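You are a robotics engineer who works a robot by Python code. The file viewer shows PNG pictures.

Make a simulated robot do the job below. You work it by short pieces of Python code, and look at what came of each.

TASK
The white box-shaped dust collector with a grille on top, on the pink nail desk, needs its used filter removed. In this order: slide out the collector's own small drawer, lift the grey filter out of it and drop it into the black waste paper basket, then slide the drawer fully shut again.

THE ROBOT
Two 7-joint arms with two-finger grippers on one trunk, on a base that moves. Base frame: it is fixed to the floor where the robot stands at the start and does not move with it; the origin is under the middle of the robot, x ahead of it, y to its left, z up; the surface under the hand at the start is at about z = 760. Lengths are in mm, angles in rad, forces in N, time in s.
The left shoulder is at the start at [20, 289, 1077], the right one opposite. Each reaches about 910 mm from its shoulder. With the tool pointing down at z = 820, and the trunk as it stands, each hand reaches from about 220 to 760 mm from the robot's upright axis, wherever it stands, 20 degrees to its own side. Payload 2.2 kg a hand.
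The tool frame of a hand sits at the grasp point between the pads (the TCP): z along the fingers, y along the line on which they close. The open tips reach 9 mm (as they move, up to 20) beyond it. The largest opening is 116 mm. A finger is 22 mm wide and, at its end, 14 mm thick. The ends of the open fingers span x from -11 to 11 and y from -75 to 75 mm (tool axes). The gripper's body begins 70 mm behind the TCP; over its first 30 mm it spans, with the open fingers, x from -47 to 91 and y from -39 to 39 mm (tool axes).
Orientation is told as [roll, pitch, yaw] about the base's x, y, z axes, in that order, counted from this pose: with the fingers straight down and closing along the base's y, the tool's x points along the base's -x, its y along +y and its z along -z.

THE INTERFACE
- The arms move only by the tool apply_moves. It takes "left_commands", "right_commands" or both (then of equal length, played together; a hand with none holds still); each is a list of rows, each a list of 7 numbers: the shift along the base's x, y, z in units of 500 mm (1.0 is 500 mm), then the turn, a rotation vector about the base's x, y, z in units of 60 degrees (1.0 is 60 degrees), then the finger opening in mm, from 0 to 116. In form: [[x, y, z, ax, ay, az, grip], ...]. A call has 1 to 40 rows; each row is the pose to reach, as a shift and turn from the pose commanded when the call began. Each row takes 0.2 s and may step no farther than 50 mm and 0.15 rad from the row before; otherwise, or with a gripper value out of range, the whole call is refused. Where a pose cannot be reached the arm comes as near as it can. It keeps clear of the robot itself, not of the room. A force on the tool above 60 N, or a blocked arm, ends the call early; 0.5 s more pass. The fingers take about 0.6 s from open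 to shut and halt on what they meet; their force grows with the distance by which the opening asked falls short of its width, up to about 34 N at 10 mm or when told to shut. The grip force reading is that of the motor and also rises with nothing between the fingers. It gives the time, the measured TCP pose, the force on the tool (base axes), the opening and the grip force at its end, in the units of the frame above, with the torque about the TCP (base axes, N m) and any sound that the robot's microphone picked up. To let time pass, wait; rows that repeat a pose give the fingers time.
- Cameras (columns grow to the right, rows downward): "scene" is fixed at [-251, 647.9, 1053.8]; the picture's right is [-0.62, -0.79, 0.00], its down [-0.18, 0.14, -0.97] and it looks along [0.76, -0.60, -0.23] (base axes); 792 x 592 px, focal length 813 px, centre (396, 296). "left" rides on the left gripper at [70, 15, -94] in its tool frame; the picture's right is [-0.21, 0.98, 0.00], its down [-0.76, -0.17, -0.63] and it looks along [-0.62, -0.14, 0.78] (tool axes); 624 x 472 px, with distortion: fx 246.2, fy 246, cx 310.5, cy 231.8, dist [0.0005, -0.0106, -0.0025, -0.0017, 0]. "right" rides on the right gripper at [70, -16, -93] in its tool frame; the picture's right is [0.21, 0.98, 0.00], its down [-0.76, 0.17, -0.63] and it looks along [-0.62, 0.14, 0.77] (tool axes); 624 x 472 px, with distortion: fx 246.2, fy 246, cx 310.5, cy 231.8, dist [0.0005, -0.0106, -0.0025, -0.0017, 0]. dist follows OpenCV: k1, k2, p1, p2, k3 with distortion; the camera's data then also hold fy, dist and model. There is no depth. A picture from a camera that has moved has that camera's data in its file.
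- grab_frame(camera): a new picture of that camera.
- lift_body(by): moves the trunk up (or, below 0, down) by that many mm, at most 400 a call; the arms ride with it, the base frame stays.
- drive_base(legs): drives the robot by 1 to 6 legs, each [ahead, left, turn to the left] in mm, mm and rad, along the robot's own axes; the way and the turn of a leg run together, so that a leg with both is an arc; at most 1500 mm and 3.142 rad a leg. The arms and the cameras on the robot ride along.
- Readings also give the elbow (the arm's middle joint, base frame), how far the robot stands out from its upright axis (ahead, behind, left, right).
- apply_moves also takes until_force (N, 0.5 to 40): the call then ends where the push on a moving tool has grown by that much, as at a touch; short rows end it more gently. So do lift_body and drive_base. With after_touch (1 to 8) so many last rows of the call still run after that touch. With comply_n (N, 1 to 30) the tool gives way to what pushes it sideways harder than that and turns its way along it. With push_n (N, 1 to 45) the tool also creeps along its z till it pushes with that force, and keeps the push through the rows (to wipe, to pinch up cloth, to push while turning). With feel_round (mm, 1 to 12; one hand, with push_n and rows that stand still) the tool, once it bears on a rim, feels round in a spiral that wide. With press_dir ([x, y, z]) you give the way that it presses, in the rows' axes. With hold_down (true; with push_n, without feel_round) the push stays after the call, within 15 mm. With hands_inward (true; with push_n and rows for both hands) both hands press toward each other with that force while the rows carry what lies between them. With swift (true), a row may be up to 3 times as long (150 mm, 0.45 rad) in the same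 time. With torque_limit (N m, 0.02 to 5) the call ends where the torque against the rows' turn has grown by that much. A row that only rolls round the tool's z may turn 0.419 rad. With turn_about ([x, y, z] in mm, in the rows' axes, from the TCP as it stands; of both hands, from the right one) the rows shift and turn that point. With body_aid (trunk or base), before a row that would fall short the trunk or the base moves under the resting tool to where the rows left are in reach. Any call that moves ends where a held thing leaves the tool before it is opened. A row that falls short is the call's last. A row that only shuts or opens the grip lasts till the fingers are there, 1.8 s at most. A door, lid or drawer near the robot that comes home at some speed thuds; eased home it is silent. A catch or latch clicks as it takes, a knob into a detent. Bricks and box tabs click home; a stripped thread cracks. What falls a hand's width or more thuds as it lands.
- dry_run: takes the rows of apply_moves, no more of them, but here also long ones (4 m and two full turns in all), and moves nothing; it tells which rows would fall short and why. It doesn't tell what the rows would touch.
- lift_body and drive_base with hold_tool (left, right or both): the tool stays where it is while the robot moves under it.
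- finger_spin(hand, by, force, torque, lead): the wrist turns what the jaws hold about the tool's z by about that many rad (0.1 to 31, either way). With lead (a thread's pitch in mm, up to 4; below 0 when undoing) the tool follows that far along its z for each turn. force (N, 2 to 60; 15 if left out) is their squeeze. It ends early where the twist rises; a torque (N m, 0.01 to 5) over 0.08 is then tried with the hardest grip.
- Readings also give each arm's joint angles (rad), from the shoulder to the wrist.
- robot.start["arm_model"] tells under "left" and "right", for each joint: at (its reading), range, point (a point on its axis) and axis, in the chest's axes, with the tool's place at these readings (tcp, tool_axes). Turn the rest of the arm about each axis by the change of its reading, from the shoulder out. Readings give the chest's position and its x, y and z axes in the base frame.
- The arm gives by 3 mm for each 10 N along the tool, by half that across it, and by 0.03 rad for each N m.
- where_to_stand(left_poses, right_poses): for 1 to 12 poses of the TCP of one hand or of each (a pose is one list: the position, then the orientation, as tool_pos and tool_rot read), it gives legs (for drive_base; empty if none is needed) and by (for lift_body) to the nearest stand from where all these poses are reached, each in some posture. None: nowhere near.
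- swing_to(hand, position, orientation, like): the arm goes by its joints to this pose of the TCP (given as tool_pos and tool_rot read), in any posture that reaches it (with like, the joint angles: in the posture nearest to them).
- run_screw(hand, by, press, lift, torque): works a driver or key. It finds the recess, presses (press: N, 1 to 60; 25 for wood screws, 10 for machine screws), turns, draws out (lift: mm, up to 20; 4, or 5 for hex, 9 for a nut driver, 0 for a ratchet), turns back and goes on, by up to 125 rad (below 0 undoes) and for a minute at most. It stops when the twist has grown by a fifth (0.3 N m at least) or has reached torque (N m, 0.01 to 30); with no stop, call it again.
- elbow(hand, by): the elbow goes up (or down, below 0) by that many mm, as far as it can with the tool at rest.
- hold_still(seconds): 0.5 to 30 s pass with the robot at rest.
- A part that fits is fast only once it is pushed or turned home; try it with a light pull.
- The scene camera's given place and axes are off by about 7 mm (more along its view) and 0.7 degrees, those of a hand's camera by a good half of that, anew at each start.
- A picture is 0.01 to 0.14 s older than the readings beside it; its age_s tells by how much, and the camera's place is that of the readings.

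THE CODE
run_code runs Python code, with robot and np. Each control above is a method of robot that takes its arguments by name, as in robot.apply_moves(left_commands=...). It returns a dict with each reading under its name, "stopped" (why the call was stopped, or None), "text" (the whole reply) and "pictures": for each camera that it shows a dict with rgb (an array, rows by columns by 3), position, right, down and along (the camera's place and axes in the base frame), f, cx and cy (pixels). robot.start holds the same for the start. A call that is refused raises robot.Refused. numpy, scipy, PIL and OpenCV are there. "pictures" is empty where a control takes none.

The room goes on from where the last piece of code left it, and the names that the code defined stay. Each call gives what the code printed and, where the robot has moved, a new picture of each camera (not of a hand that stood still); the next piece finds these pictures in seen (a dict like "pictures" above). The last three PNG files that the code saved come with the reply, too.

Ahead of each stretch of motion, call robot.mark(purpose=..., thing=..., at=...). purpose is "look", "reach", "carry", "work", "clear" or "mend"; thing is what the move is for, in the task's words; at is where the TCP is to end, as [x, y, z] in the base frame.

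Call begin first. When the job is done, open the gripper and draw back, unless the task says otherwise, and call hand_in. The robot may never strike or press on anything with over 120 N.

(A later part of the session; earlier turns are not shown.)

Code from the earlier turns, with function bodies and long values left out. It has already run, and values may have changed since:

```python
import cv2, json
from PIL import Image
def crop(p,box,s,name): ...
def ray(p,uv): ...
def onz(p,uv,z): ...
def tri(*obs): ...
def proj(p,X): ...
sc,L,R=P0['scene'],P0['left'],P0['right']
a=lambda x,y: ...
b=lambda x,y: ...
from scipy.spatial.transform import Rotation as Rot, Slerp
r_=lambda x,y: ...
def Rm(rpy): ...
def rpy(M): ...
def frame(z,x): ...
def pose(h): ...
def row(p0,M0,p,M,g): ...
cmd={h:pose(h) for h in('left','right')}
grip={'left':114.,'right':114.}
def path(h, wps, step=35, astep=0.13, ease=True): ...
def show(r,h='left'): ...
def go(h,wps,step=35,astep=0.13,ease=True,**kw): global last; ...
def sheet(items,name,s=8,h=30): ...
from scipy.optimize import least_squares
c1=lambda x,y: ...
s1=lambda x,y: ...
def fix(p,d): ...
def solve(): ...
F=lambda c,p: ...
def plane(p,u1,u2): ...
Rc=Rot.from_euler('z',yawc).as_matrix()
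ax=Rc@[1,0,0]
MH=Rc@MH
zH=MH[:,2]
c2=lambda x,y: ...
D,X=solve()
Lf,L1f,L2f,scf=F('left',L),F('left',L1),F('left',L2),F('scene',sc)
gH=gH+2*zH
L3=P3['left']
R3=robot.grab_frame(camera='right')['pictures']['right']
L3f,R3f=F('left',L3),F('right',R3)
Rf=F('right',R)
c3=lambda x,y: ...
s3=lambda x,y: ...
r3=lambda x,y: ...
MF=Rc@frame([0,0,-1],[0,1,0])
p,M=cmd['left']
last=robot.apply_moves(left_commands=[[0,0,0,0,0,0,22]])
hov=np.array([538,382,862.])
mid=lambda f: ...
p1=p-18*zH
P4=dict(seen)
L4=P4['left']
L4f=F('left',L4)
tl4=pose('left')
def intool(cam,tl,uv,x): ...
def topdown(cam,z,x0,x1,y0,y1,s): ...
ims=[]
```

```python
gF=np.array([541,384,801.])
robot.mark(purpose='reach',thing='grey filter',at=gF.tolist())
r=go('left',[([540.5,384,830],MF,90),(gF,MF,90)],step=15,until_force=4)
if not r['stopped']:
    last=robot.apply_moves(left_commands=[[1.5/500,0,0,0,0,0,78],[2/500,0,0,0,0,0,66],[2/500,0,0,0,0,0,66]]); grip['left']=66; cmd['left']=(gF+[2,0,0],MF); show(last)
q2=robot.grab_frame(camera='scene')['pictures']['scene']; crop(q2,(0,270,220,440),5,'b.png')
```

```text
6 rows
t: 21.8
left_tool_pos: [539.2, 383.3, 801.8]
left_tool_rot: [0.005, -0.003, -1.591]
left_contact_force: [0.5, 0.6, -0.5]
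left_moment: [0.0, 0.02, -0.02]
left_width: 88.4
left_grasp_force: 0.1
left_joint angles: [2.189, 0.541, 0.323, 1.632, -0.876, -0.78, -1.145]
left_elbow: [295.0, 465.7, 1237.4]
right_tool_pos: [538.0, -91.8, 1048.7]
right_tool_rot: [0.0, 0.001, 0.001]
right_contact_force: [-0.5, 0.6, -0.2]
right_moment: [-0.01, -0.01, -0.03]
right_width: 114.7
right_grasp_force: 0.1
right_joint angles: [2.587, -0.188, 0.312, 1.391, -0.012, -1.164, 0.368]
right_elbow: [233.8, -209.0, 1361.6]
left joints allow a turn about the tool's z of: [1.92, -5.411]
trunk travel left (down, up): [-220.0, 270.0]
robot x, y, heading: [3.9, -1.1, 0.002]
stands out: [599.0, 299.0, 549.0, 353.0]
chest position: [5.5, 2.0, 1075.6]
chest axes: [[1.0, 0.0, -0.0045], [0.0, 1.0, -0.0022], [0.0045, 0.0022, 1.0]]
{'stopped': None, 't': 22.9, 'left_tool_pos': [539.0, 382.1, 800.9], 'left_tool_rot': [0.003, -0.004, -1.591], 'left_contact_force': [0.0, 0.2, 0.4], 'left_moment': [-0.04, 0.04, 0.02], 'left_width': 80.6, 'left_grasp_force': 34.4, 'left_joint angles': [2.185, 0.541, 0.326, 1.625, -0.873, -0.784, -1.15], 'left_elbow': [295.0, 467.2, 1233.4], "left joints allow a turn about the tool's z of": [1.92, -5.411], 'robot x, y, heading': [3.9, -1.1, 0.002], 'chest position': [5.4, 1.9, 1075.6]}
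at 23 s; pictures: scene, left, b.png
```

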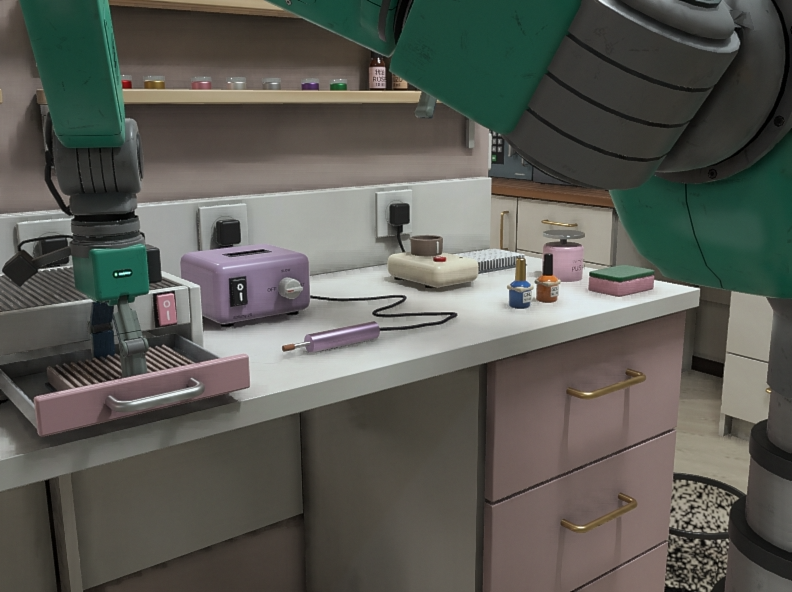

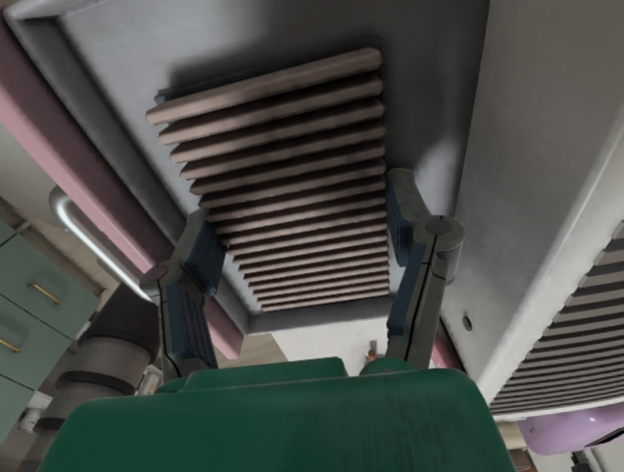

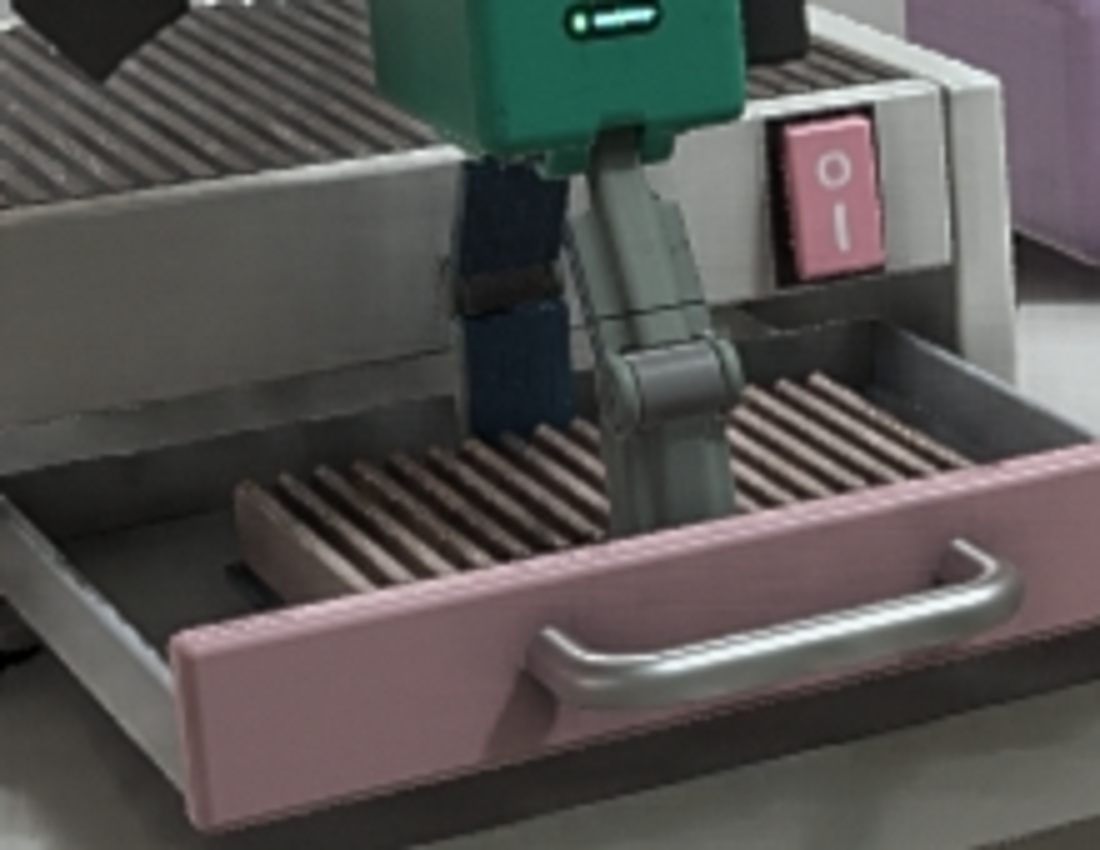

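```python
up=np.array([535,383,925.])
robot.mark(purpose='carry',thing='grey filter',at=up.tolist())
r=go('left',[([539,384,860],MF,66),(up,MF,66)],step=22)
cc=lambda x,y:(592+x/4-.5,392+y/4-.5)
rim=[cc(335,337),cc(420,345),cc(500,366),cc(560,392),cc(605,420),cc(320,556),cc(400,570),cc(470,576),cc(540,574)]
c4=lambda x,y:(230+x/8-.5,270+y/8-.5)
print('bottom',[onz(L3f,c4(*q),5).round(0) for q in [(258,350),(243,410),(270,475),(320,505),(380,497)]])
for z in (260,280,300,320):
    Q=np.array([onz(scf,q,z)[:2] for q in rim]); s=least_squares(lambda c:np.linalg.norm(Q-c[:2],axis=1)-c[2],[530,-720,120]); print(z,s.x.round(0),s.fun.round(0), onz(L3f,c4(455,715),z).round(0))
print('cabinet',onz(scf,(722,436),0).round(0),'desk corner',onz(scf,(699,290),762).round(0),onz(Rf,(20,172),762).round(0),onz(Rf,(61,255),762).round(0))
print('rear cabinet',onz(L4f,(110,282),0).round(0),onz(L4f,(42,216),0).round(0))
```

```text
7 rows
t: 24.7
left_tool_pos: [534.1, 383.1, 926.3]
left_tool_rot: [0.005, -0.004, -1.591]
left_contact_force: [0.1, -0.4, 0.7]
left_moment: [0.02, 0.01, 0.01]
left_width: 80.6
left_grasp_force: 33.6
left_joint angles: [2.431, 0.578, 0.356, 1.648, -0.801, -1.023, -1.189]
left_elbow: [242.3, 475.2, 1293.8]
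right_tool_pos: [537.9, -91.8, 1048.7]
right_tool_rot: [0.0, 0.001, 0.001]
right_contact_force: [-1.0, 0.3, 0.2]
right_moment: [0.01, 0.01, 0.02]
right_width: 114.7
right_grasp_force: 0.1
right_joint angles: [2.585, -0.188, 0.312, 1.389, -0.012, -1.164, 0.368]
right_elbow: [233.8, -209.0, 1361.6]
left joints allow a turn about the tool's z of: [1.92, -5.236]
trunk travel left (down, up): [-220.0, 270.0]
robot x, y, heading: [3.9, -1.1, 0.002]
stands out: [593.0, 300.0, 561.0, 353.0]
chest position: [5.2, 2.0, 1075.8]
chest axes: [[1.0, 0.0, -0.0043], [0.0, 1.0, -0.0022], [0.0043, 0.0022, 1.0]]
bottom [array([ 476., -621.,    5.]), array([ 448., -659.,    5.]), array([ 440., -733.,    5.]), array([ 456., -798.,    5.]), array([ 494., -839.,    5.])]
260 [ 569. -752.  128.] [-1.  2.  1. -1. -2.  0. -1. -0.  2.] [ 436. -682.  260.]
280 [ 548. -717.  125.] [-1.  2.  1. -1. -1.  0. -1. -0.  2.] [ 434. -646.  280.]
300 [ 527. -681.  121.] [-1.  2.  1. -1. -1.  0. -1. -0.  2.] [ 433. -610.  300.]
320 [ 507. -646.  118.] [-1.  2.  1. -1. -1.  0. -1. -0.  2.] [ 431. -573.  320.]
cabinet [ 1024. -1706.     0.] desk corner [ 440. -514.  762.] [ 751. -549.  762.] [ 953. -559.  762.]
rear cabinet [-869. -396.    0.] [-836.   92.    0.]
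at 25 s; pictures: scene, left
```

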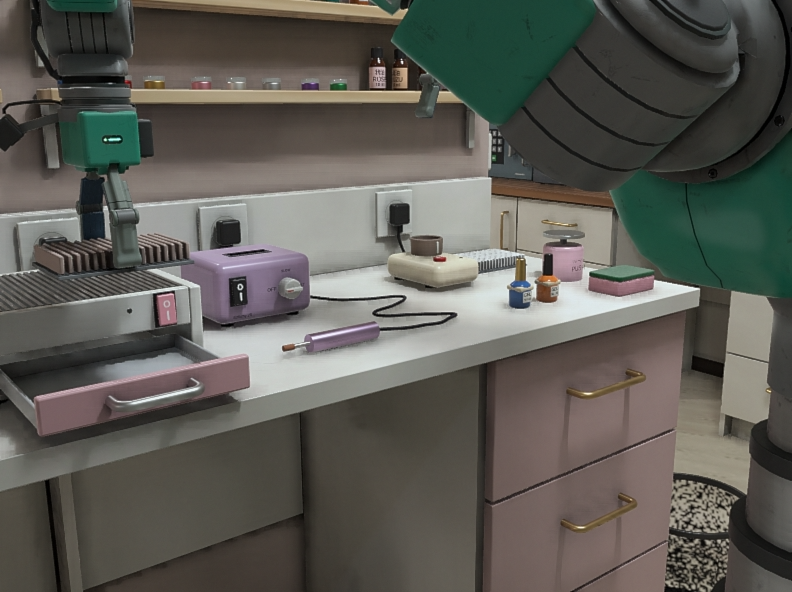

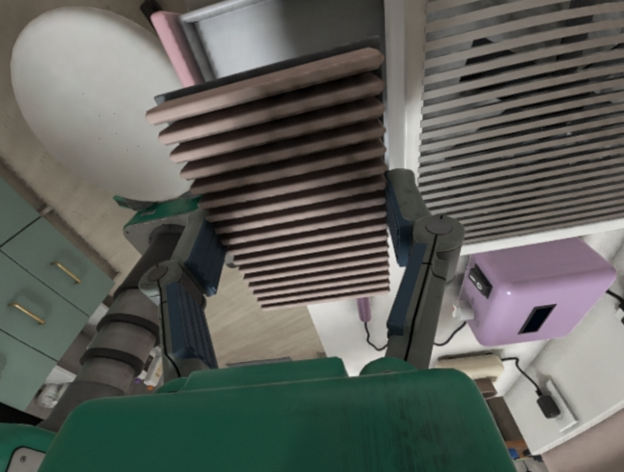

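```python
L5=seen['left'];L5f=F('left',L5)
print([onz(L5f,q,0).round(0) for q in [(228,363),(290,358),(163,378),(150,388)]])
crop(L5,(100,250,340,400),5,'a.png')
print(robot.where_to_stand(left_poses=[[545,-720,900,*rpy(MF)],[545,-720,420,*rpy(MF)]])['text'])
p0,M0=cmd['left']
for dy in (850,900,950):
    print(dy,robot.dry_run(left_commands=[row(p0,M0,[545,-720+dy,880],MF,66),row(p0,M0,[545,-720+dy,600],MF,66),row(p0,M0,[545,-720+dy,470],MF,66),row(p0,M0,[545,-720+dy,430],MF,66),row(p0,M0,[545,-720+dy,390],MF,66)])['text'])
```

```text
[array([ -745., -1712.,     0.]), array([ -154., -1756.,     0.]), array([-1550., -1882.,     0.]), array([-1859., -2096.,     0.])]
legs: [[150.0, -675.0, 0.0]]
by: -200.0
850 left hand would fall short: row 5 (row 5: the arm is stretched; short by 31.0 mm and 0.0 rad; the last pose is in reach with the trunk moved by -150.0 mm; with body_aid the robot looks for a place from which the rows are in reach)
900 left hand would fall short: row 5 (row 5: the arm is stretched; short by 17.0 mm and 0.0 rad; the last pose is in reach with the trunk moved by -100.0 mm; with body_aid the robot looks for a place from which the rows are in reach)
950 left hand would fall short: row 5 (row 5: the arm is stretched; short by 10.0 mm and 0.0 rad; the last pose is in reach with the trunk moved by -100.0 mm; with body_aid the robot looks for a place from which the rows are in reach)
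at 25 s; pictures: scene, a.png
```

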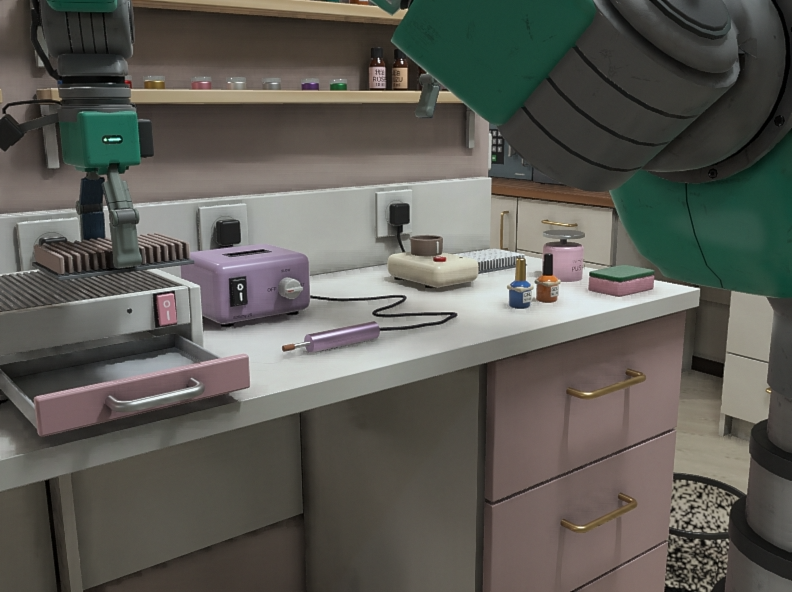

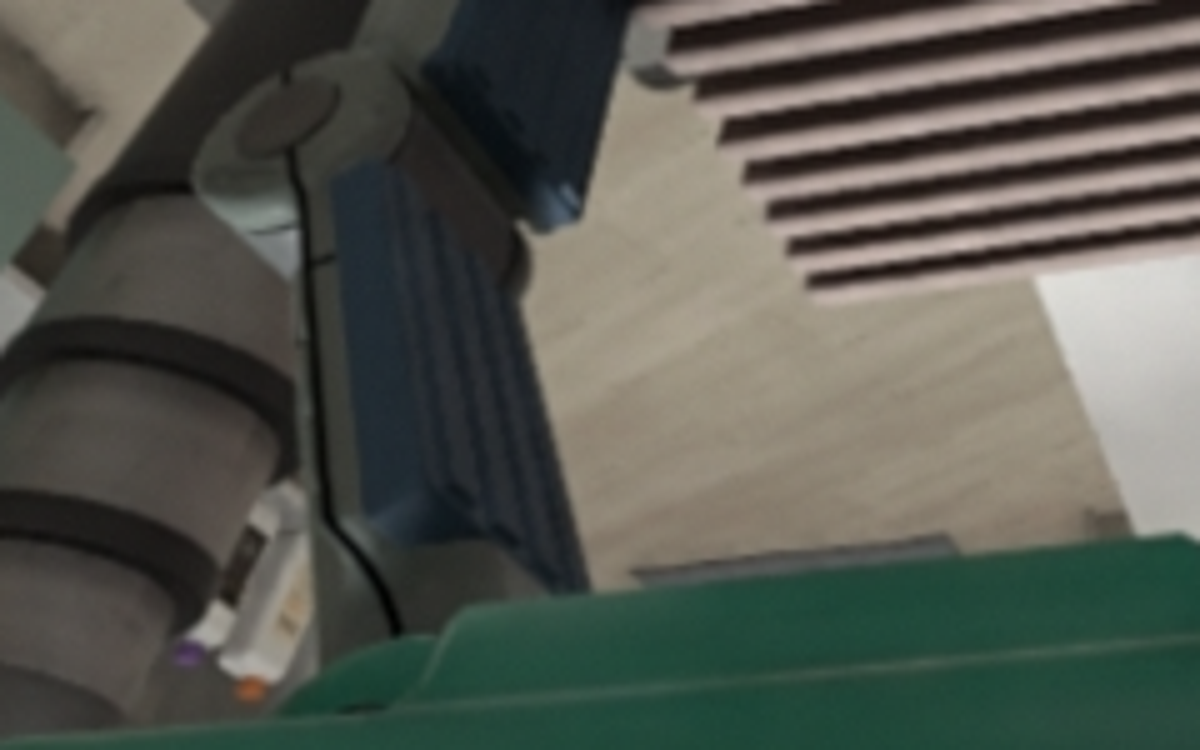

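```python
print('dispenser top',tri((scf,(563,233)),(Rf,(20,146))))
robot.mark(purpose='carry',thing='grey filter, to the black waste paper basket',at=[545,-720,420])
last=robot.drive_base(legs=[[15,-950,0]]); print(last['text'])
cmd={h:pose(h) for h in('left','right')}
```

```text
dispenser top (array([ 657.3, -441.9,  836.6]), [2.9, 2.9])
t: 29.9
left_tool_pos: [550.4, -554.6, 926.5]
left_tool_rot: [0.003, -0.004, -1.589]
left_contact_force: [0.3, 0.3, 0.2]
left_moment: [-0.03, -0.02, 0.0]
left_width: 80.6
left_grasp_force: 33.8
left_joint angles: [2.429, 0.581, 0.354, 1.648, -0.801, -1.021, -1.192]
left_elbow: [263.0, -461.2, 1288.9]
right_tool_pos: [554.7, -1032.4, 1048.7]
right_tool_rot: [-0.002, 0.001, 0.002]
right_contact_force: [1.1, 0.1, -0.6]
right_moment: [-0.03, -0.01, 0.01]
right_width: 114.7
right_grasp_force: 0.0
right_joint angles: [2.585, -0.192, 0.314, 1.388, -0.012, -1.166, 0.37]
right_elbow: [251.1, -1150.8, 1362.5]
trunk travel left (down, up): [-220.0, 270.0]
robot x, y, heading: [17.8, -943.1, 0.0]
stands out: [593.0, 300.0, 562.0, 353.0]
chest position: [20.4, -938.3, 1076.0]
chest axes: [[1.0, 0.0017, -0.0043], [-0.0017, 1.0, -0.0023], [0.0043, 0.0023, 1.0]]
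at 30 s; pictures: scene, right, left
```

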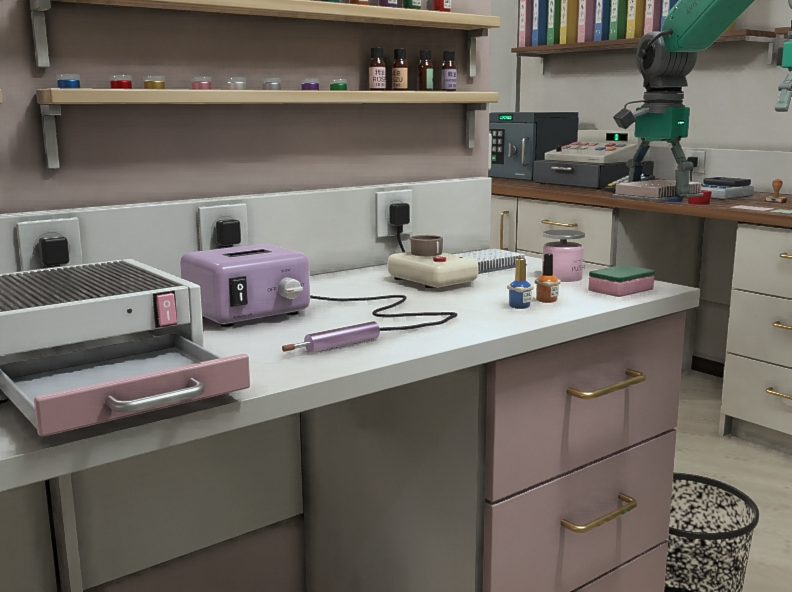

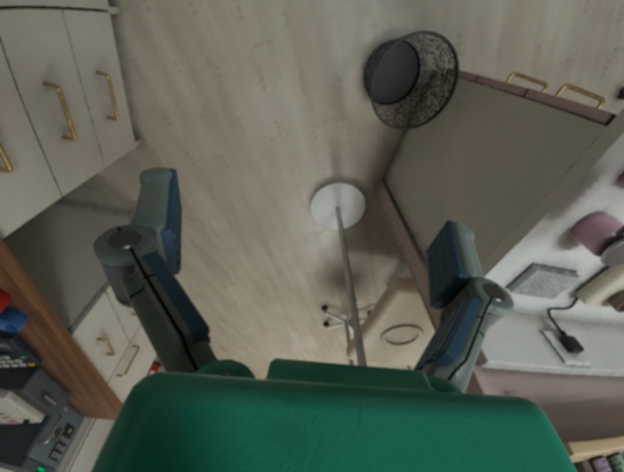

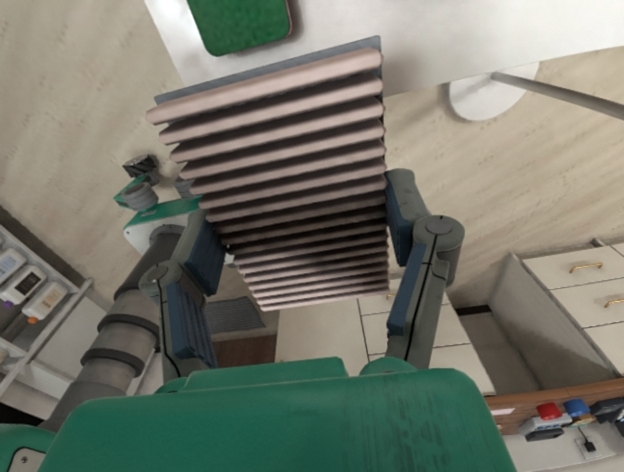

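```python
P6=dict(seen);R6f=F('right',P6['right']);L6f=F('left',P6['left'])
rimR=[(425,31),(447,39),(458,65),(452,95),(434,118),(408,128),(385,123),(372,103),(403,38)]
rimS=rim+[(756,514),(750,528),(745,496)]
def rr(c):
    return np.r_[[np.linalg.norm(onz(R6f,q,c[3])[:2]-c[:2])-c[2] for q in rimR],[np.linalg.norm(onz(scf,q,c[3])[:2]-c[:2])-c[2] for q in rimS]]
s=least_squares(rr,[545,-720,125,280]);print(s.x.round(0),s.fun.round(0))
Q=np.array([onz(R6f,q,s.x[3])[:2] for q in rimR]); s2=least_squares(lambda c:np.linalg.norm(Q-c[:2],axis=1)-c[2],[530,-720,120]);print(s2.x.round(0))
print('desk end',[onz(L6f,q,762).round(0) for q in [(390,96),(620,49),(184,84)]],[onz(R6f,q,762).round(0) for q in [(622,134),(487,275)]])
print('lamp',onz(R6f,(337,206),20).round(0))
bk=s2.x[:2]
p0,M0=cmd['left']
print(robot.dry_run(left_commands=[row(p0,M0,[*bk,z],M0,66) for z in (860,600,450,420,400,380)])['text'])
crop(P6['right'],(340,10,500,150),6,'a.png')
```

```text
[ 544. -713.  126.  282.] [ 4.  4.  1.  1.  2. -2.  2.  4.  4. -2.  0. -1. -3. -4. -2. -3. -3. -1. -3.  0.  1.]
[ 543. -715.  128.]
desk end [array([ 635., -549.,  762.]), array([ 837., -554.,  762.]), array([ 457., -496.,  762.])] [array([ 495., -550.,  762.]), array([ 829., -550.,  762.])]
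lamp [1172. -751.   20.]
every row is in reach
at 30 s; pictures: scene, a.png
```

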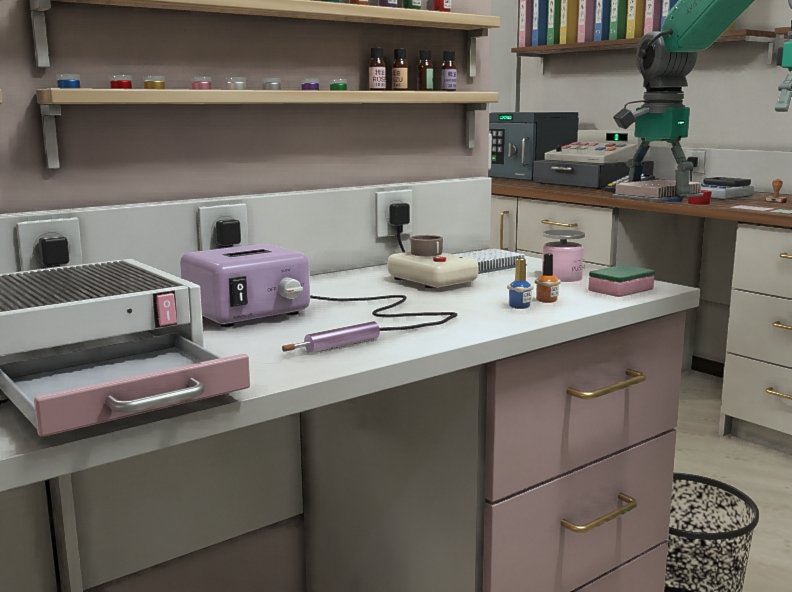

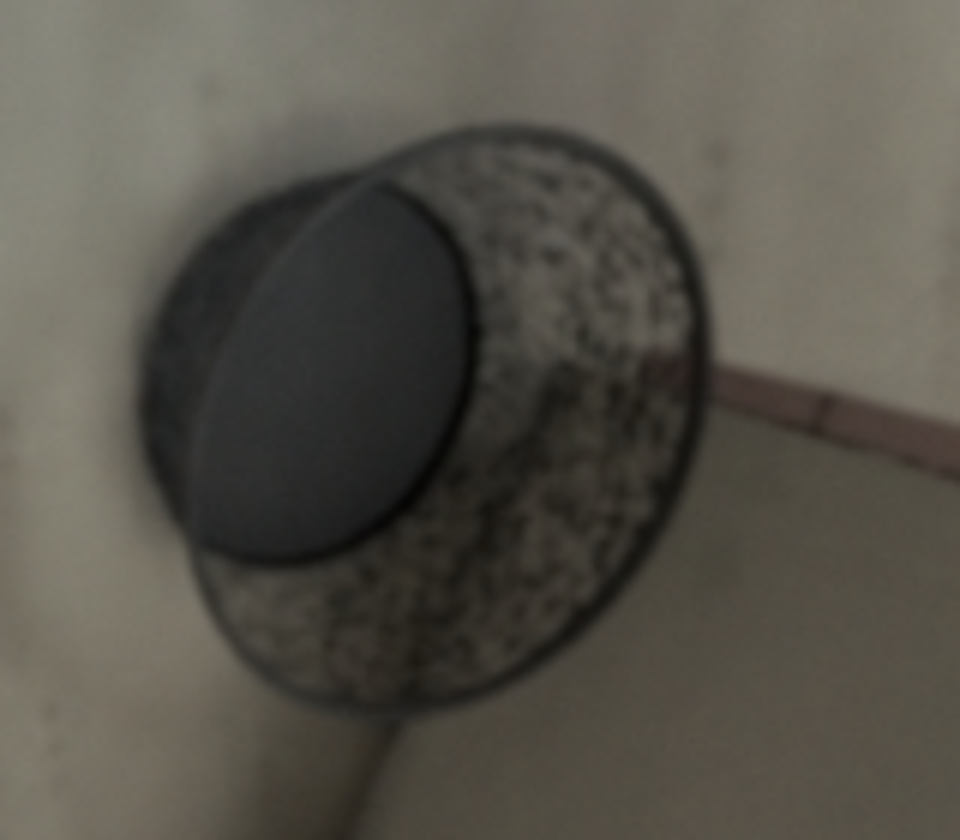

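```python
MD=cmd['left'][1]
drop=np.array([541,-716,400.])
robot.mark(purpose='carry',thing='grey filter, to the black waste paper basket',at=drop.tolist())
r=go('left',[([547,-660,912],MD,66),([544,-712,870],MD,66),([541,-730,790],MD,66),([541,-730,520],MD,66),(drop,MD,66)],step=42)
```

```text
17 rows
t: 34.4
left_tool_pos: [539.0, -719.1, 402.3]
left_tool_rot: [0.005, -0.003, -1.589]
left_contact_force: [0.5, 0.5, -0.6]
left_moment: [0.0, 0.0, 0.01]
left_width: 80.6
left_grasp_force: 33.7
left_joint angles: [1.093, 0.044, 0.485, 0.634, -0.822, -0.564, -1.129]
left_elbow: [346.6, -648.1, 883.6]
right_tool_pos: [555.4, -1033.8, 1049.0]
right_tool_rot: [0.0, 0.001, 0.002]
right_contact_force: [-0.5, -0.2, -0.2]
right_moment: [-0.01, 0.01, 0.03]
right_width: 114.7
right_grasp_force: 0.1
right_joint angles: [2.587, -0.194, 0.311, 1.389, -0.007, -1.166, 0.367]
right_elbow: [248.3, -1149.7, 1362.6]
left joints allow a turn about the tool's z of: [1.92, -4.712]
trunk travel left (down, up): [-220.0, 270.0]
robot x, y, heading: [17.8, -943.3, 0.0]
stands out: [589.0, 300.0, 364.0, 355.0]
chest position: [21.9, -941.2, 1074.8]
chest axes: [[1.0, 0.0018, -0.0046], [-0.0018, 1.0, -0.0009], [0.0046, 0.0009, 1.0]]
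at 34 s; pictures: scene, left
```

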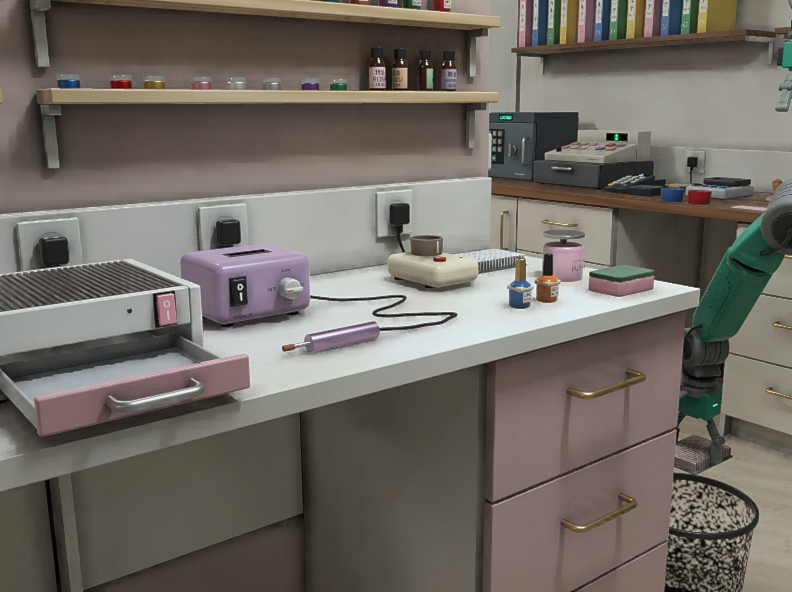

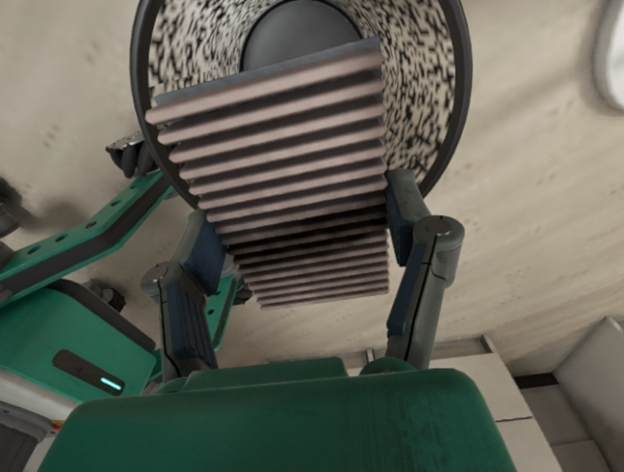

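```python
L7f=F('left',seen['left'])
Q=np.array([onz(L7f,q,282)[:2] for q in [(145,10),(138,70),(147,130),(185,195),(458,10),(464,70),(455,130),(425,188)]]); s2=least_squares(lambda c:np.linalg.norm(Q-c[:2],axis=1)-c[2],[530,-720,120]);print(s2.x.round(0))
if np.linalg.norm(s2.x[:2]-pose('left')[0][:2])<20:
    robot.mark(purpose='clear',thing='grey filter (drop into the basket)',at=drop.tolist())
    last=robot.apply_moves(left_commands=[[0,0,0,0,0,0,108]]); grip['left']=108; print(last['text'])
```

```text
[ 540. -717.  129.]
t: 35.3
left_tool_pos: [538.9, -719.0, 401.9]
left_tool_rot: [0.003, -0.004, -1.589]
left_contact_force: [-0.3, 0.6, 0.5]
left_mean force: [-0.1, 0.17, 0.09]
left_moment: [0.02, -0.03, 0.01]
left_width: 106.5
left_grasp_force: 0.0
left_joint angles: [1.089, 0.045, 0.489, 0.628, -0.82, -0.565, -1.134]
left_elbow: [345.7, -653.3, 881.4]
right_tool_pos: [555.4, -1033.9, 1049.0]
right_tool_rot: [0.0, 0.001, 0.002]
right_contact_force: [0.8, 0.4, 0.1]
right_mean force: [0.07, 0.33, 0.07]
right_moment: [-0.01, -0.01, -0.01]
right_width: 114.7
right_grasp_force: 0.1
right_joint angles: [2.587, -0.194, 0.311, 1.389, -0.007, -1.166, 0.367]
right_elbow: [248.3, -1149.7, 1362.6]
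left joints allow a turn about the tool's z of: [1.92, -4.712]
trunk travel left (down, up): [-220.0, 270.0]
robot x, y, heading: [17.8, -943.3, 0.0]
stands out: [594.0, 300.0, 365.0, 355.0]
chest position: [21.9, -941.2, 1074.8]
chest axes: [[1.0, 0.0017, -0.0045], [-0.0017, 1.0, -0.0008], [0.0045, 0.0009, 1.0]]
heard: thud
at 35 s; pictures: scene, left
```

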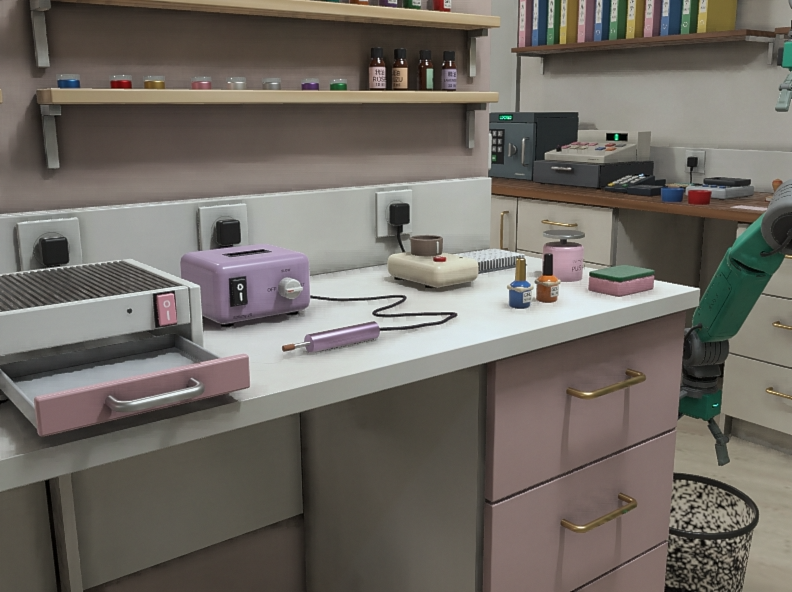

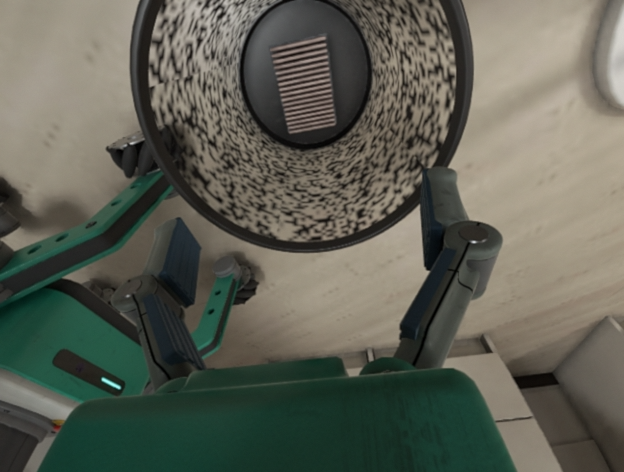

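```python
off=np.array([15,-790,0.]); gO=np.array([428.5,382,800.5])
p0,M0=cmd['left']
dr=robot.dry_run(left_commands=[row(p0,M0,[520,-730,860],MF,22),row(p0,M0,np.array([400,382,870])+off,MH,22),row(p0,M0,gO-35*zH+off,MH,22),row(p0,M0,gO+off,MH,22),row(p0,M0,gH+[8,0,0]+off,MH,22)])['text'];print(dr)
if 'every row' in dr:
    robot.mark(purpose='reach',thing="handle of the collector's drawer",at=gO.tolist())
    r=go('left',[([538,-730,520],MD,90),([520,-730,800],MF,50),([490,-680,885],mid(.2),35),([455,-560,895],mid(.6),22),(np.array([402,382,870])+off,MH,22)],step=44)
    if not r['stopped']:
        last=robot.drive_base(legs=[[-15,790,0]]); print(last['text'])
        cmd={h:pose(h) for h in('left','right')}
```

```text
every row is in reach
21 rows
t: 40.9
left_tool_pos: [415.5, -408.0, 871.0]
left_tool_rot: [0.699, -0.002, -1.583]
left_contact_force: [0.3, -0.7, -0.3]
left_moment: [0.0, -0.03, -0.01]
left_width: 20.2
left_grasp_force: 0.1
left_joint angles: [2.855, 0.635, -0.635, 2.29, -0.806, 0.339, -1.648]
left_elbow: [139.1, -421.4, 1340.3]
right_tool_pos: [555.5, -1034.2, 1048.9]
right_tool_rot: [0.0, 0.001, 0.002]
right_contact_force: [0.3, 0.2, 0.1]
right_moment: [0.04, 0.01, 0.0]
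right_width: 114.7
right_grasp_force: 0.1
right_joint angles: [2.583, -0.188, 0.307, 1.389, -0.009, -1.164, 0.363]
right_elbow: [250.4, -1151.5, 1363.7]
left joints allow a turn about the tool's z of: [2.793, -5.061]
trunk travel left (down, up): [-220.0, 270.0]
robot x, y, heading: [17.8, -943.4, 0.0]
stands out: [589.0, 300.0, 632.0, 353.0]
chest position: [19.4, -938.1, 1075.6]
chest axes: [[1.0, 0.0018, -0.0035], [-0.0018, 1.0, -0.003], [0.0035, 0.003, 1.0]]
t: 45.3
left_tool_pos: [377.1, 386.8, 871.9]
left_tool_rot: [0.701, 0.001, -1.56]
left_contact_force: [-0.1, -0.4, -0.5]
left_moment: [0.01, -0.01, 0.02]
left_width: 20.2
left_grasp_force: 0.0
left_joint angles: [2.85, 0.625, -0.632, 2.295, -0.798, 0.347, -1.649]
left_elbow: [105.6, 367.3, 1340.1]
right_tool_pos: [531.2, -236.2, 1049.3]
right_tool_rot: [0.001, 0.001, 0.026]
right_contact_force: [-0.1, -0.2, 0.0]
right_moment: [0.06, 0.01, 0.0]
right_width: 114.7
right_grasp_force: 0.0
right_joint angles: [2.583, -0.185, 0.307, 1.393, -0.01, -1.161, 0.36]
right_elbow: [230.3, -360.6, 1362.0]
trunk travel left (down, up): [-220.0, 270.0]
robot x, y, heading: [-10.2, -154.4, 0.024]
stands out: [589.0, 301.0, 629.0, 353.0]
chest position: [-6.4, -152.1, 1076.0]
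chest axes: [[0.9996, 0.0263, -0.0034], [-0.0263, 0.9996, -0.0026], [0.0033, 0.0027, 1.0]]
at 45 s; pictures: scene, right, left
```

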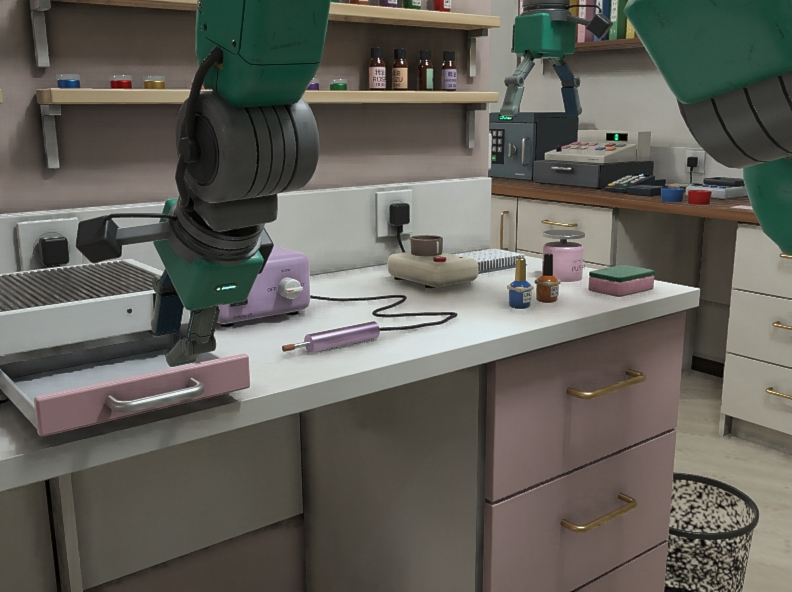

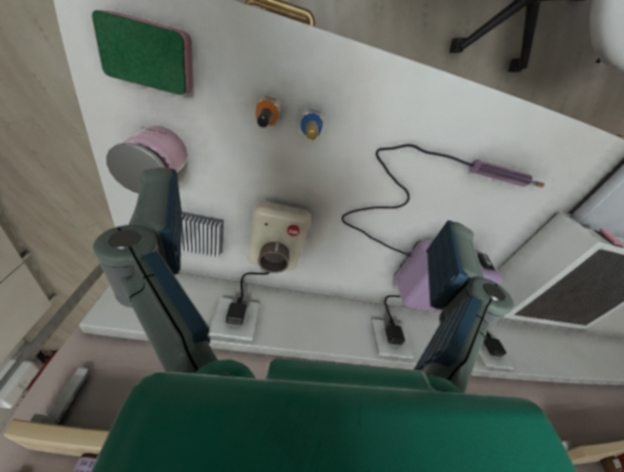

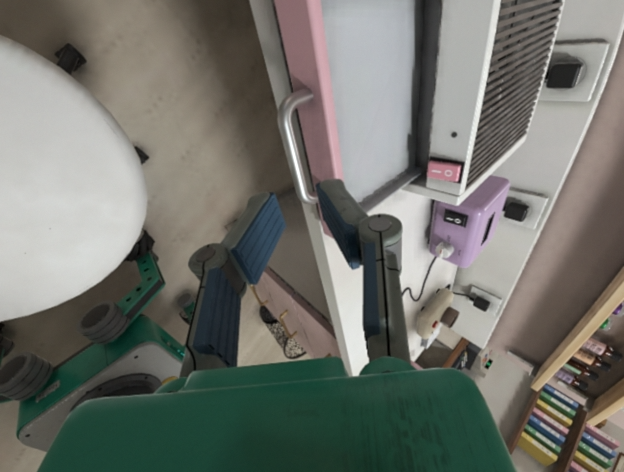

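```python
L8=seen['left'];L8f=F('left',L8)
print('led predicted',proj(L8f,X['led']),'seen (454,134)')
print('bar',[onz(L8f,q,793.5).round(1) for q in [(288,140),(299,180)]],'earlier',[onz(L3f,q,793.5).round(1) for q in [c2(338,400),c2(418,640)]],[onz(L1f,q,793.5).round(1) for q in [c1(265,340),c1(327,580)]])
crop(L8,(220,40,420,280),4,'a.png')
p0,M0=cmd['left']
print(robot.dry_run(left_commands=[row(p0,M0,gO-35*zH,MH,22),row(p0,M0,gO,MH,22),row(p0,M0,gH+[8,0,0],MH,22)])['text'])
```

```text
led predicted [[456.09733732 134.89826439]] seen (454,134)
bar [array([430.6, 399.4, 793.5]), array([431. , 366. , 793.5])] earlier [array([432.4, 402. , 793.5]), array([432.9, 365.3, 793.5])] [array([573. , 400. , 793.5]), array([572.6, 358.8, 793.5])]
every row is in reach
at 45 s; pictures: scene, a.png
```

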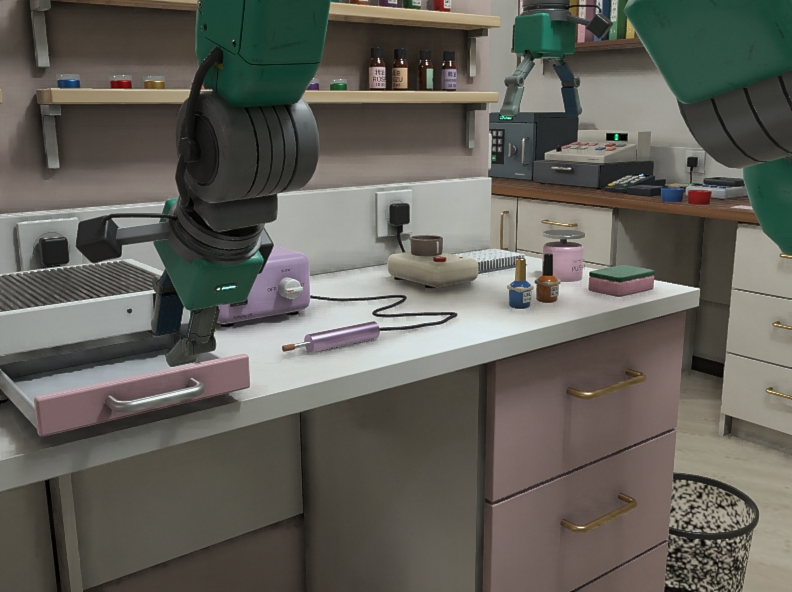

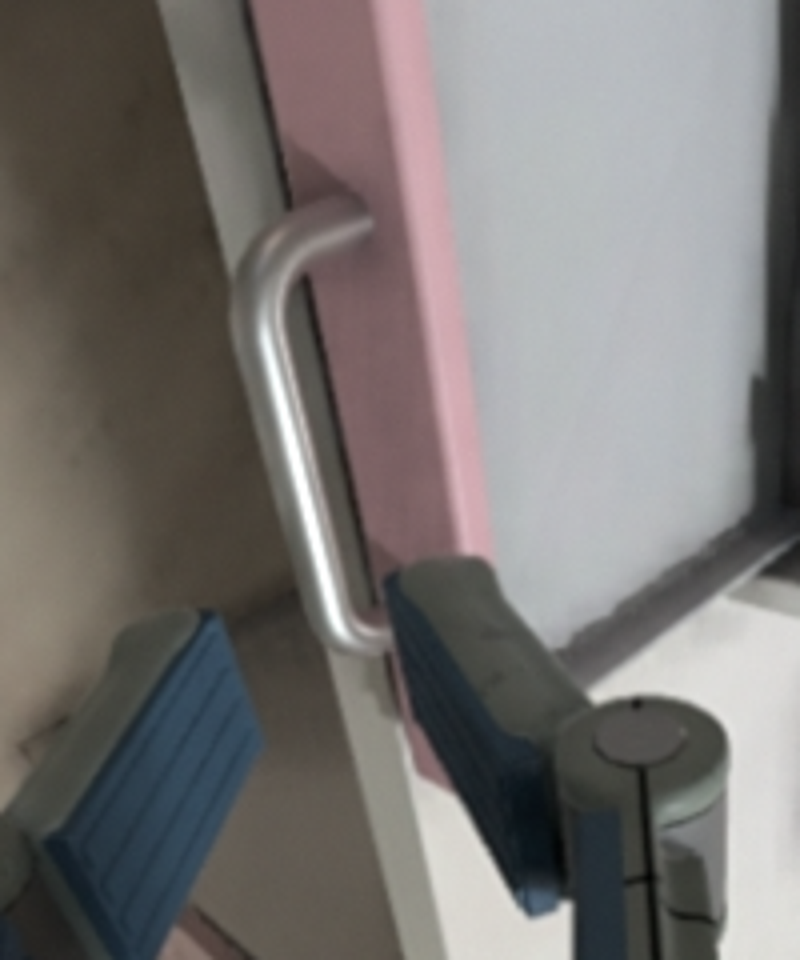

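```python
gO=np.array([426.5,381.5,801.])
robot.mark(purpose='reach',thing="handle of the collector's drawer",at=gO.tolist())
r=go('left',[(gO-35*zH,MH,22),(gO,MH,22)],step=15)
f=np.linalg.norm(r['left_contact_force'])
if not r['stopped'] and f<4:
    last=robot.apply_moves(left_commands=[[0,0,0,0,0,0,0]]); grip['left']=0; show(last)
    if 3<last['left_width']<13:
        end=gO+150*ax
        robot.mark(purpose='work',thing="collector's drawer (slide shut)",at=(gO+141*ax).tolist())
        r=go('left',[(end,MH,0)],step=12,until_force=7)
```

```text
7 rows
t: 47.9
left_tool_pos: [425.2, 381.7, 800.0]
left_tool_rot: [0.697, -0.006, -1.583]
left_contact_force: [-0.9, -0.3, -0.1]
left_moment: [-0.02, 0.02, -0.03]
left_width: 20.2
left_grasp_force: 0.1
left_joint angles: [2.508, 0.672, -0.426, 2.131, -0.721, 0.45, -1.672]
left_elbow: [181.0, 377.2, 1282.8]
right_tool_pos: [530.3, -232.4, 1048.7]
right_tool_rot: [-0.001, 0.001, 0.026]
right_contact_force: [0.0, -0.1, -0.7]
right_moment: [0.0, 0.0, 0.0]
right_width: 114.7
right_grasp_force: 0.0
right_joint angles: [2.583, -0.19, 0.309, 1.389, -0.009, -1.164, 0.363]
right_elbow: [229.8, -358.6, 1363.2]
left joints allow a turn about the tool's z of: [4.189, -6.283]
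trunk travel left (down, up): [-220.0, 270.0]
robot x, y, heading: [-10.2, -153.9, 0.024]
stands out: [589.0, 301.0, 625.0, 353.0]
chest position: [-5.5, -151.4, 1074.4]
chest axes: [[0.9996, 0.0263, -0.0039], [-0.0263, 0.9997, -0.0029], [0.0038, 0.003, 1.0]]
{'stopped': None, 't': 48.6, 'left_tool_pos': [425.6, 382.0, 800.5], 'left_tool_rot': [0.695, -0.007, -1.582], 'left_contact_force': [0.2, 0.3, 2.1], 'left_mean force': [0.28, 0.27, 0.55], 'left_moment': [-0.08, -0.02, 0.1], 'left_width': 5.5, 'left_grasp_force': 34.0, 'left_joint angles': [2.513, 0.675, -0.426, 2.129, -0.724, 0.443, -1.669], 'left_elbow': [182.1, 378.6, 1283.8], "left joints allow a turn about the tool's z of": [4.189, -6.283], 'robot x, y, heading': [-10.2, -153.9, 0.024], 'chest position': [-5.7, -151.4, 1074.4]}
14 rows
t: 55.3
left_tool_pos: [567.5, 382.0, 796.1]
left_tool_rot: [0.691, -0.011, -1.58]
left_contact_force: [-1.0, 0.9, -0.1]
left_moment: [-0.03, 0.0, 0.17]
left_width: 0.7
left_grasp_force: 31.1
left_joint angles: [2.264, 0.651, -0.077, 1.707, -0.696, 0.161, -1.557]
left_elbow: [238.6, 363.1, 1235.9]
right_tool_pos: [530.4, -232.4, 1048.9]
right_tool_rot: [-0.001, 0.001, 0.026]
right_contact_force: [-0.2, 0.2, 0.3]
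right_moment: [0.01, 0.0, -0.01]
right_width: 114.7
right_grasp_force: 0.1
right_joint angles: [2.587, -0.188, 0.309, 1.393, -0.009, -1.162, 0.363]
right_elbow: [230.5, -357.2, 1363.7]
left joints allow a turn about the tool's z of: [3.84, -6.283]
trunk travel left (down, up): [-220.0, 270.0]
robot x, y, heading: [-10.2, -153.9, 0.024]
stands out: [613.0, 301.0, 620.0, 352.0]
chest position: [-5.2, -150.5, 1074.9]
chest axes: [[0.9996, 0.0261, -0.0046], [-0.0261, 0.9997, -0.0036], [0.0045, 0.0037, 1.0]]
heard: thud
stopped in row 14 (left hand): the force on the tool changed by as much as was asked; the commanded pose now lies on the row's line, as far along as the tool got
at 55 s; pictures: scene, right, left
```

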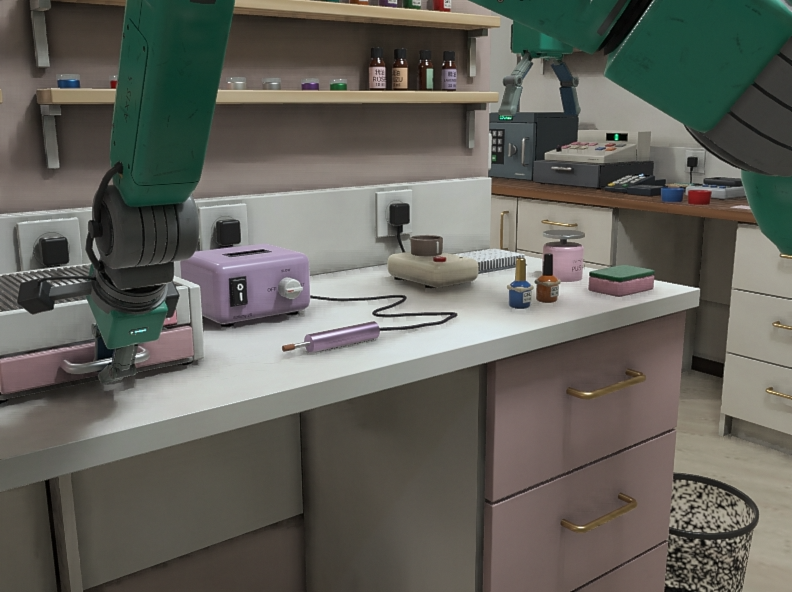

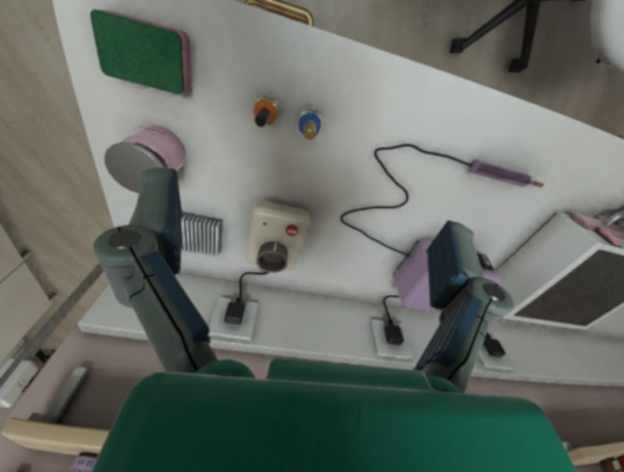

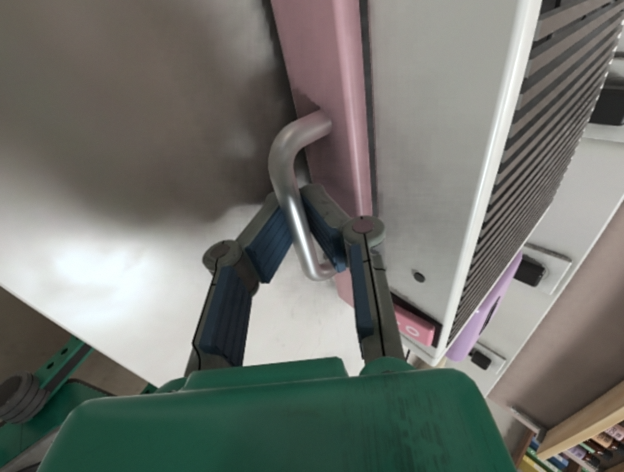

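```python
p,M=cmd['left']
out=p-60*zH+[-25,0,75]
robot.mark(purpose='clear',thing="handle of the collector's drawer",at=out.tolist())
last=robot.apply_moves(left_commands=[[0,0,0,0,0,0,22]]); grip['left']=22; show(last)
r=go('left',[(p-28*zH+[0,0,2],M,22),(p-60*zH+[0,0,8],M,22),(out,M,45)],step=22)
q2=robot.grab_frame(camera='scene')['pictures']['scene']
A=np.asarray(sc['rgb'])[240:420,0:330];B=np.asarray(q2['rgb'])[240:420,0:330]
Image.fromarray(np.vstack([A,B]).astype(np.uint8)).resize((1155,1260),Image.BICUBIC).save('a.png')
def shift(box):
    x0,y0,x1,y1=box;g=lambda p:cv2.resize(cv2.cvtColor(np.asarray(p['rgb']).astype(np.uint8),cv2.COLOR_RGB2GRAY),None,fx=8,fy=8,interpolation=cv2.INTER_CUBIC)
    m=cv2.matchTemplate(g(q2)[8*(y0-5):8*(y1+5),8*(x0-5):8*(x1+5)],g(sc)[8*y0:8*y1,8*x0:8*x1],cv2.TM_CCOEFF_NORMED);_,v,_,l=cv2.minMaxLoc(m);return np.array(l)/8-5,round(v,2)
print('handle',shift((58,345,150,376)),'drawer corner',shift((178,323,195,358)),'switch',shift((150,288,180,326)),'body corner',shift((186,280,204,300)))
print('px per 5 mm of x',proj(scf,[579,380,794])-proj(scf,[574,380,794]))
```

```text
{'stopped': None, 't': 55.8, 'left_tool_pos': [567.4, 380.0, 800.0], 'left_tool_rot': [0.7, -0.005, -1.581], 'left_contact_force': [-2.7, -0.5, -0.2], 'left_mean force': [-1.38, 0.59, -2.19], 'left_moment': [-0.03, -0.02, -0.02], 'left_width': 20.3, 'left_grasp_force': 0.0, 'left_joint angles': [2.269, 0.642, -0.087, 1.716, -0.691, 0.171, -1.557], 'left_elbow': [239.1, 361.8, 1241.6], "left joints allow a turn about the tool's z of": [3.84, -6.283], 'robot x, y, heading': [-10.2, -154.0, 0.024], 'chest position': [-5.3, -151.0, 1076.2]}
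8 rows
t: 57.8
left_tool_pos: [502.7, 382.9, 919.8]
left_tool_rot: [0.7, -0.004, -1.584]
left_contact_force: [-0.4, -0.5, -0.3]
left_moment: [-0.01, 0.03, -0.01]
left_width: 43.1
left_grasp_force: 0.1
left_joint angles: [2.745, 0.648, -0.291, 1.976, -0.744, 0.023, -1.557]
left_elbow: [135.9, 364.0, 1328.8]
right_tool_pos: [530.9, -234.0, 1049.4]
right_tool_rot: [-0.001, 0.001, 0.026]
right_contact_force: [-0.6, -0.8, 0.0]
right_moment: [0.01, 0.0, 0.02]
right_width: 114.7
right_grasp_force: 0.0
right_joint angles: [2.585, -0.188, 0.309, 1.389, -0.009, -1.164, 0.363]
right_elbow: [228.5, -359.8, 1364.4]
left joints allow a turn about the tool's z of: [2.443, -6.283]
trunk travel left (down, up): [-220.0, 270.0]
robot x, y, heading: [-10.2, -154.0, 0.024]
stands out: [589.0, 301.0, 623.0, 353.0]
chest position: [-5.6, -151.1, 1076.1]
chest axes: [[0.9996, 0.0262, -0.0037], [-0.0262, 0.9997, -0.0028], [0.0036, 0.0029, 1.0]]
handle (array([1.25, 0.5 ]), 0.97) drawer corner (array([1.125, 0.25 ]), 0.97) switch (array([1.125, 0.25 ]), 0.99) body corner (array([1.125, 0.25 ]), 0.99)
px per 5 mm of x [[-1.6850668  -1.11726832]]
at 58 s; pictures: scene, left, a.png
```

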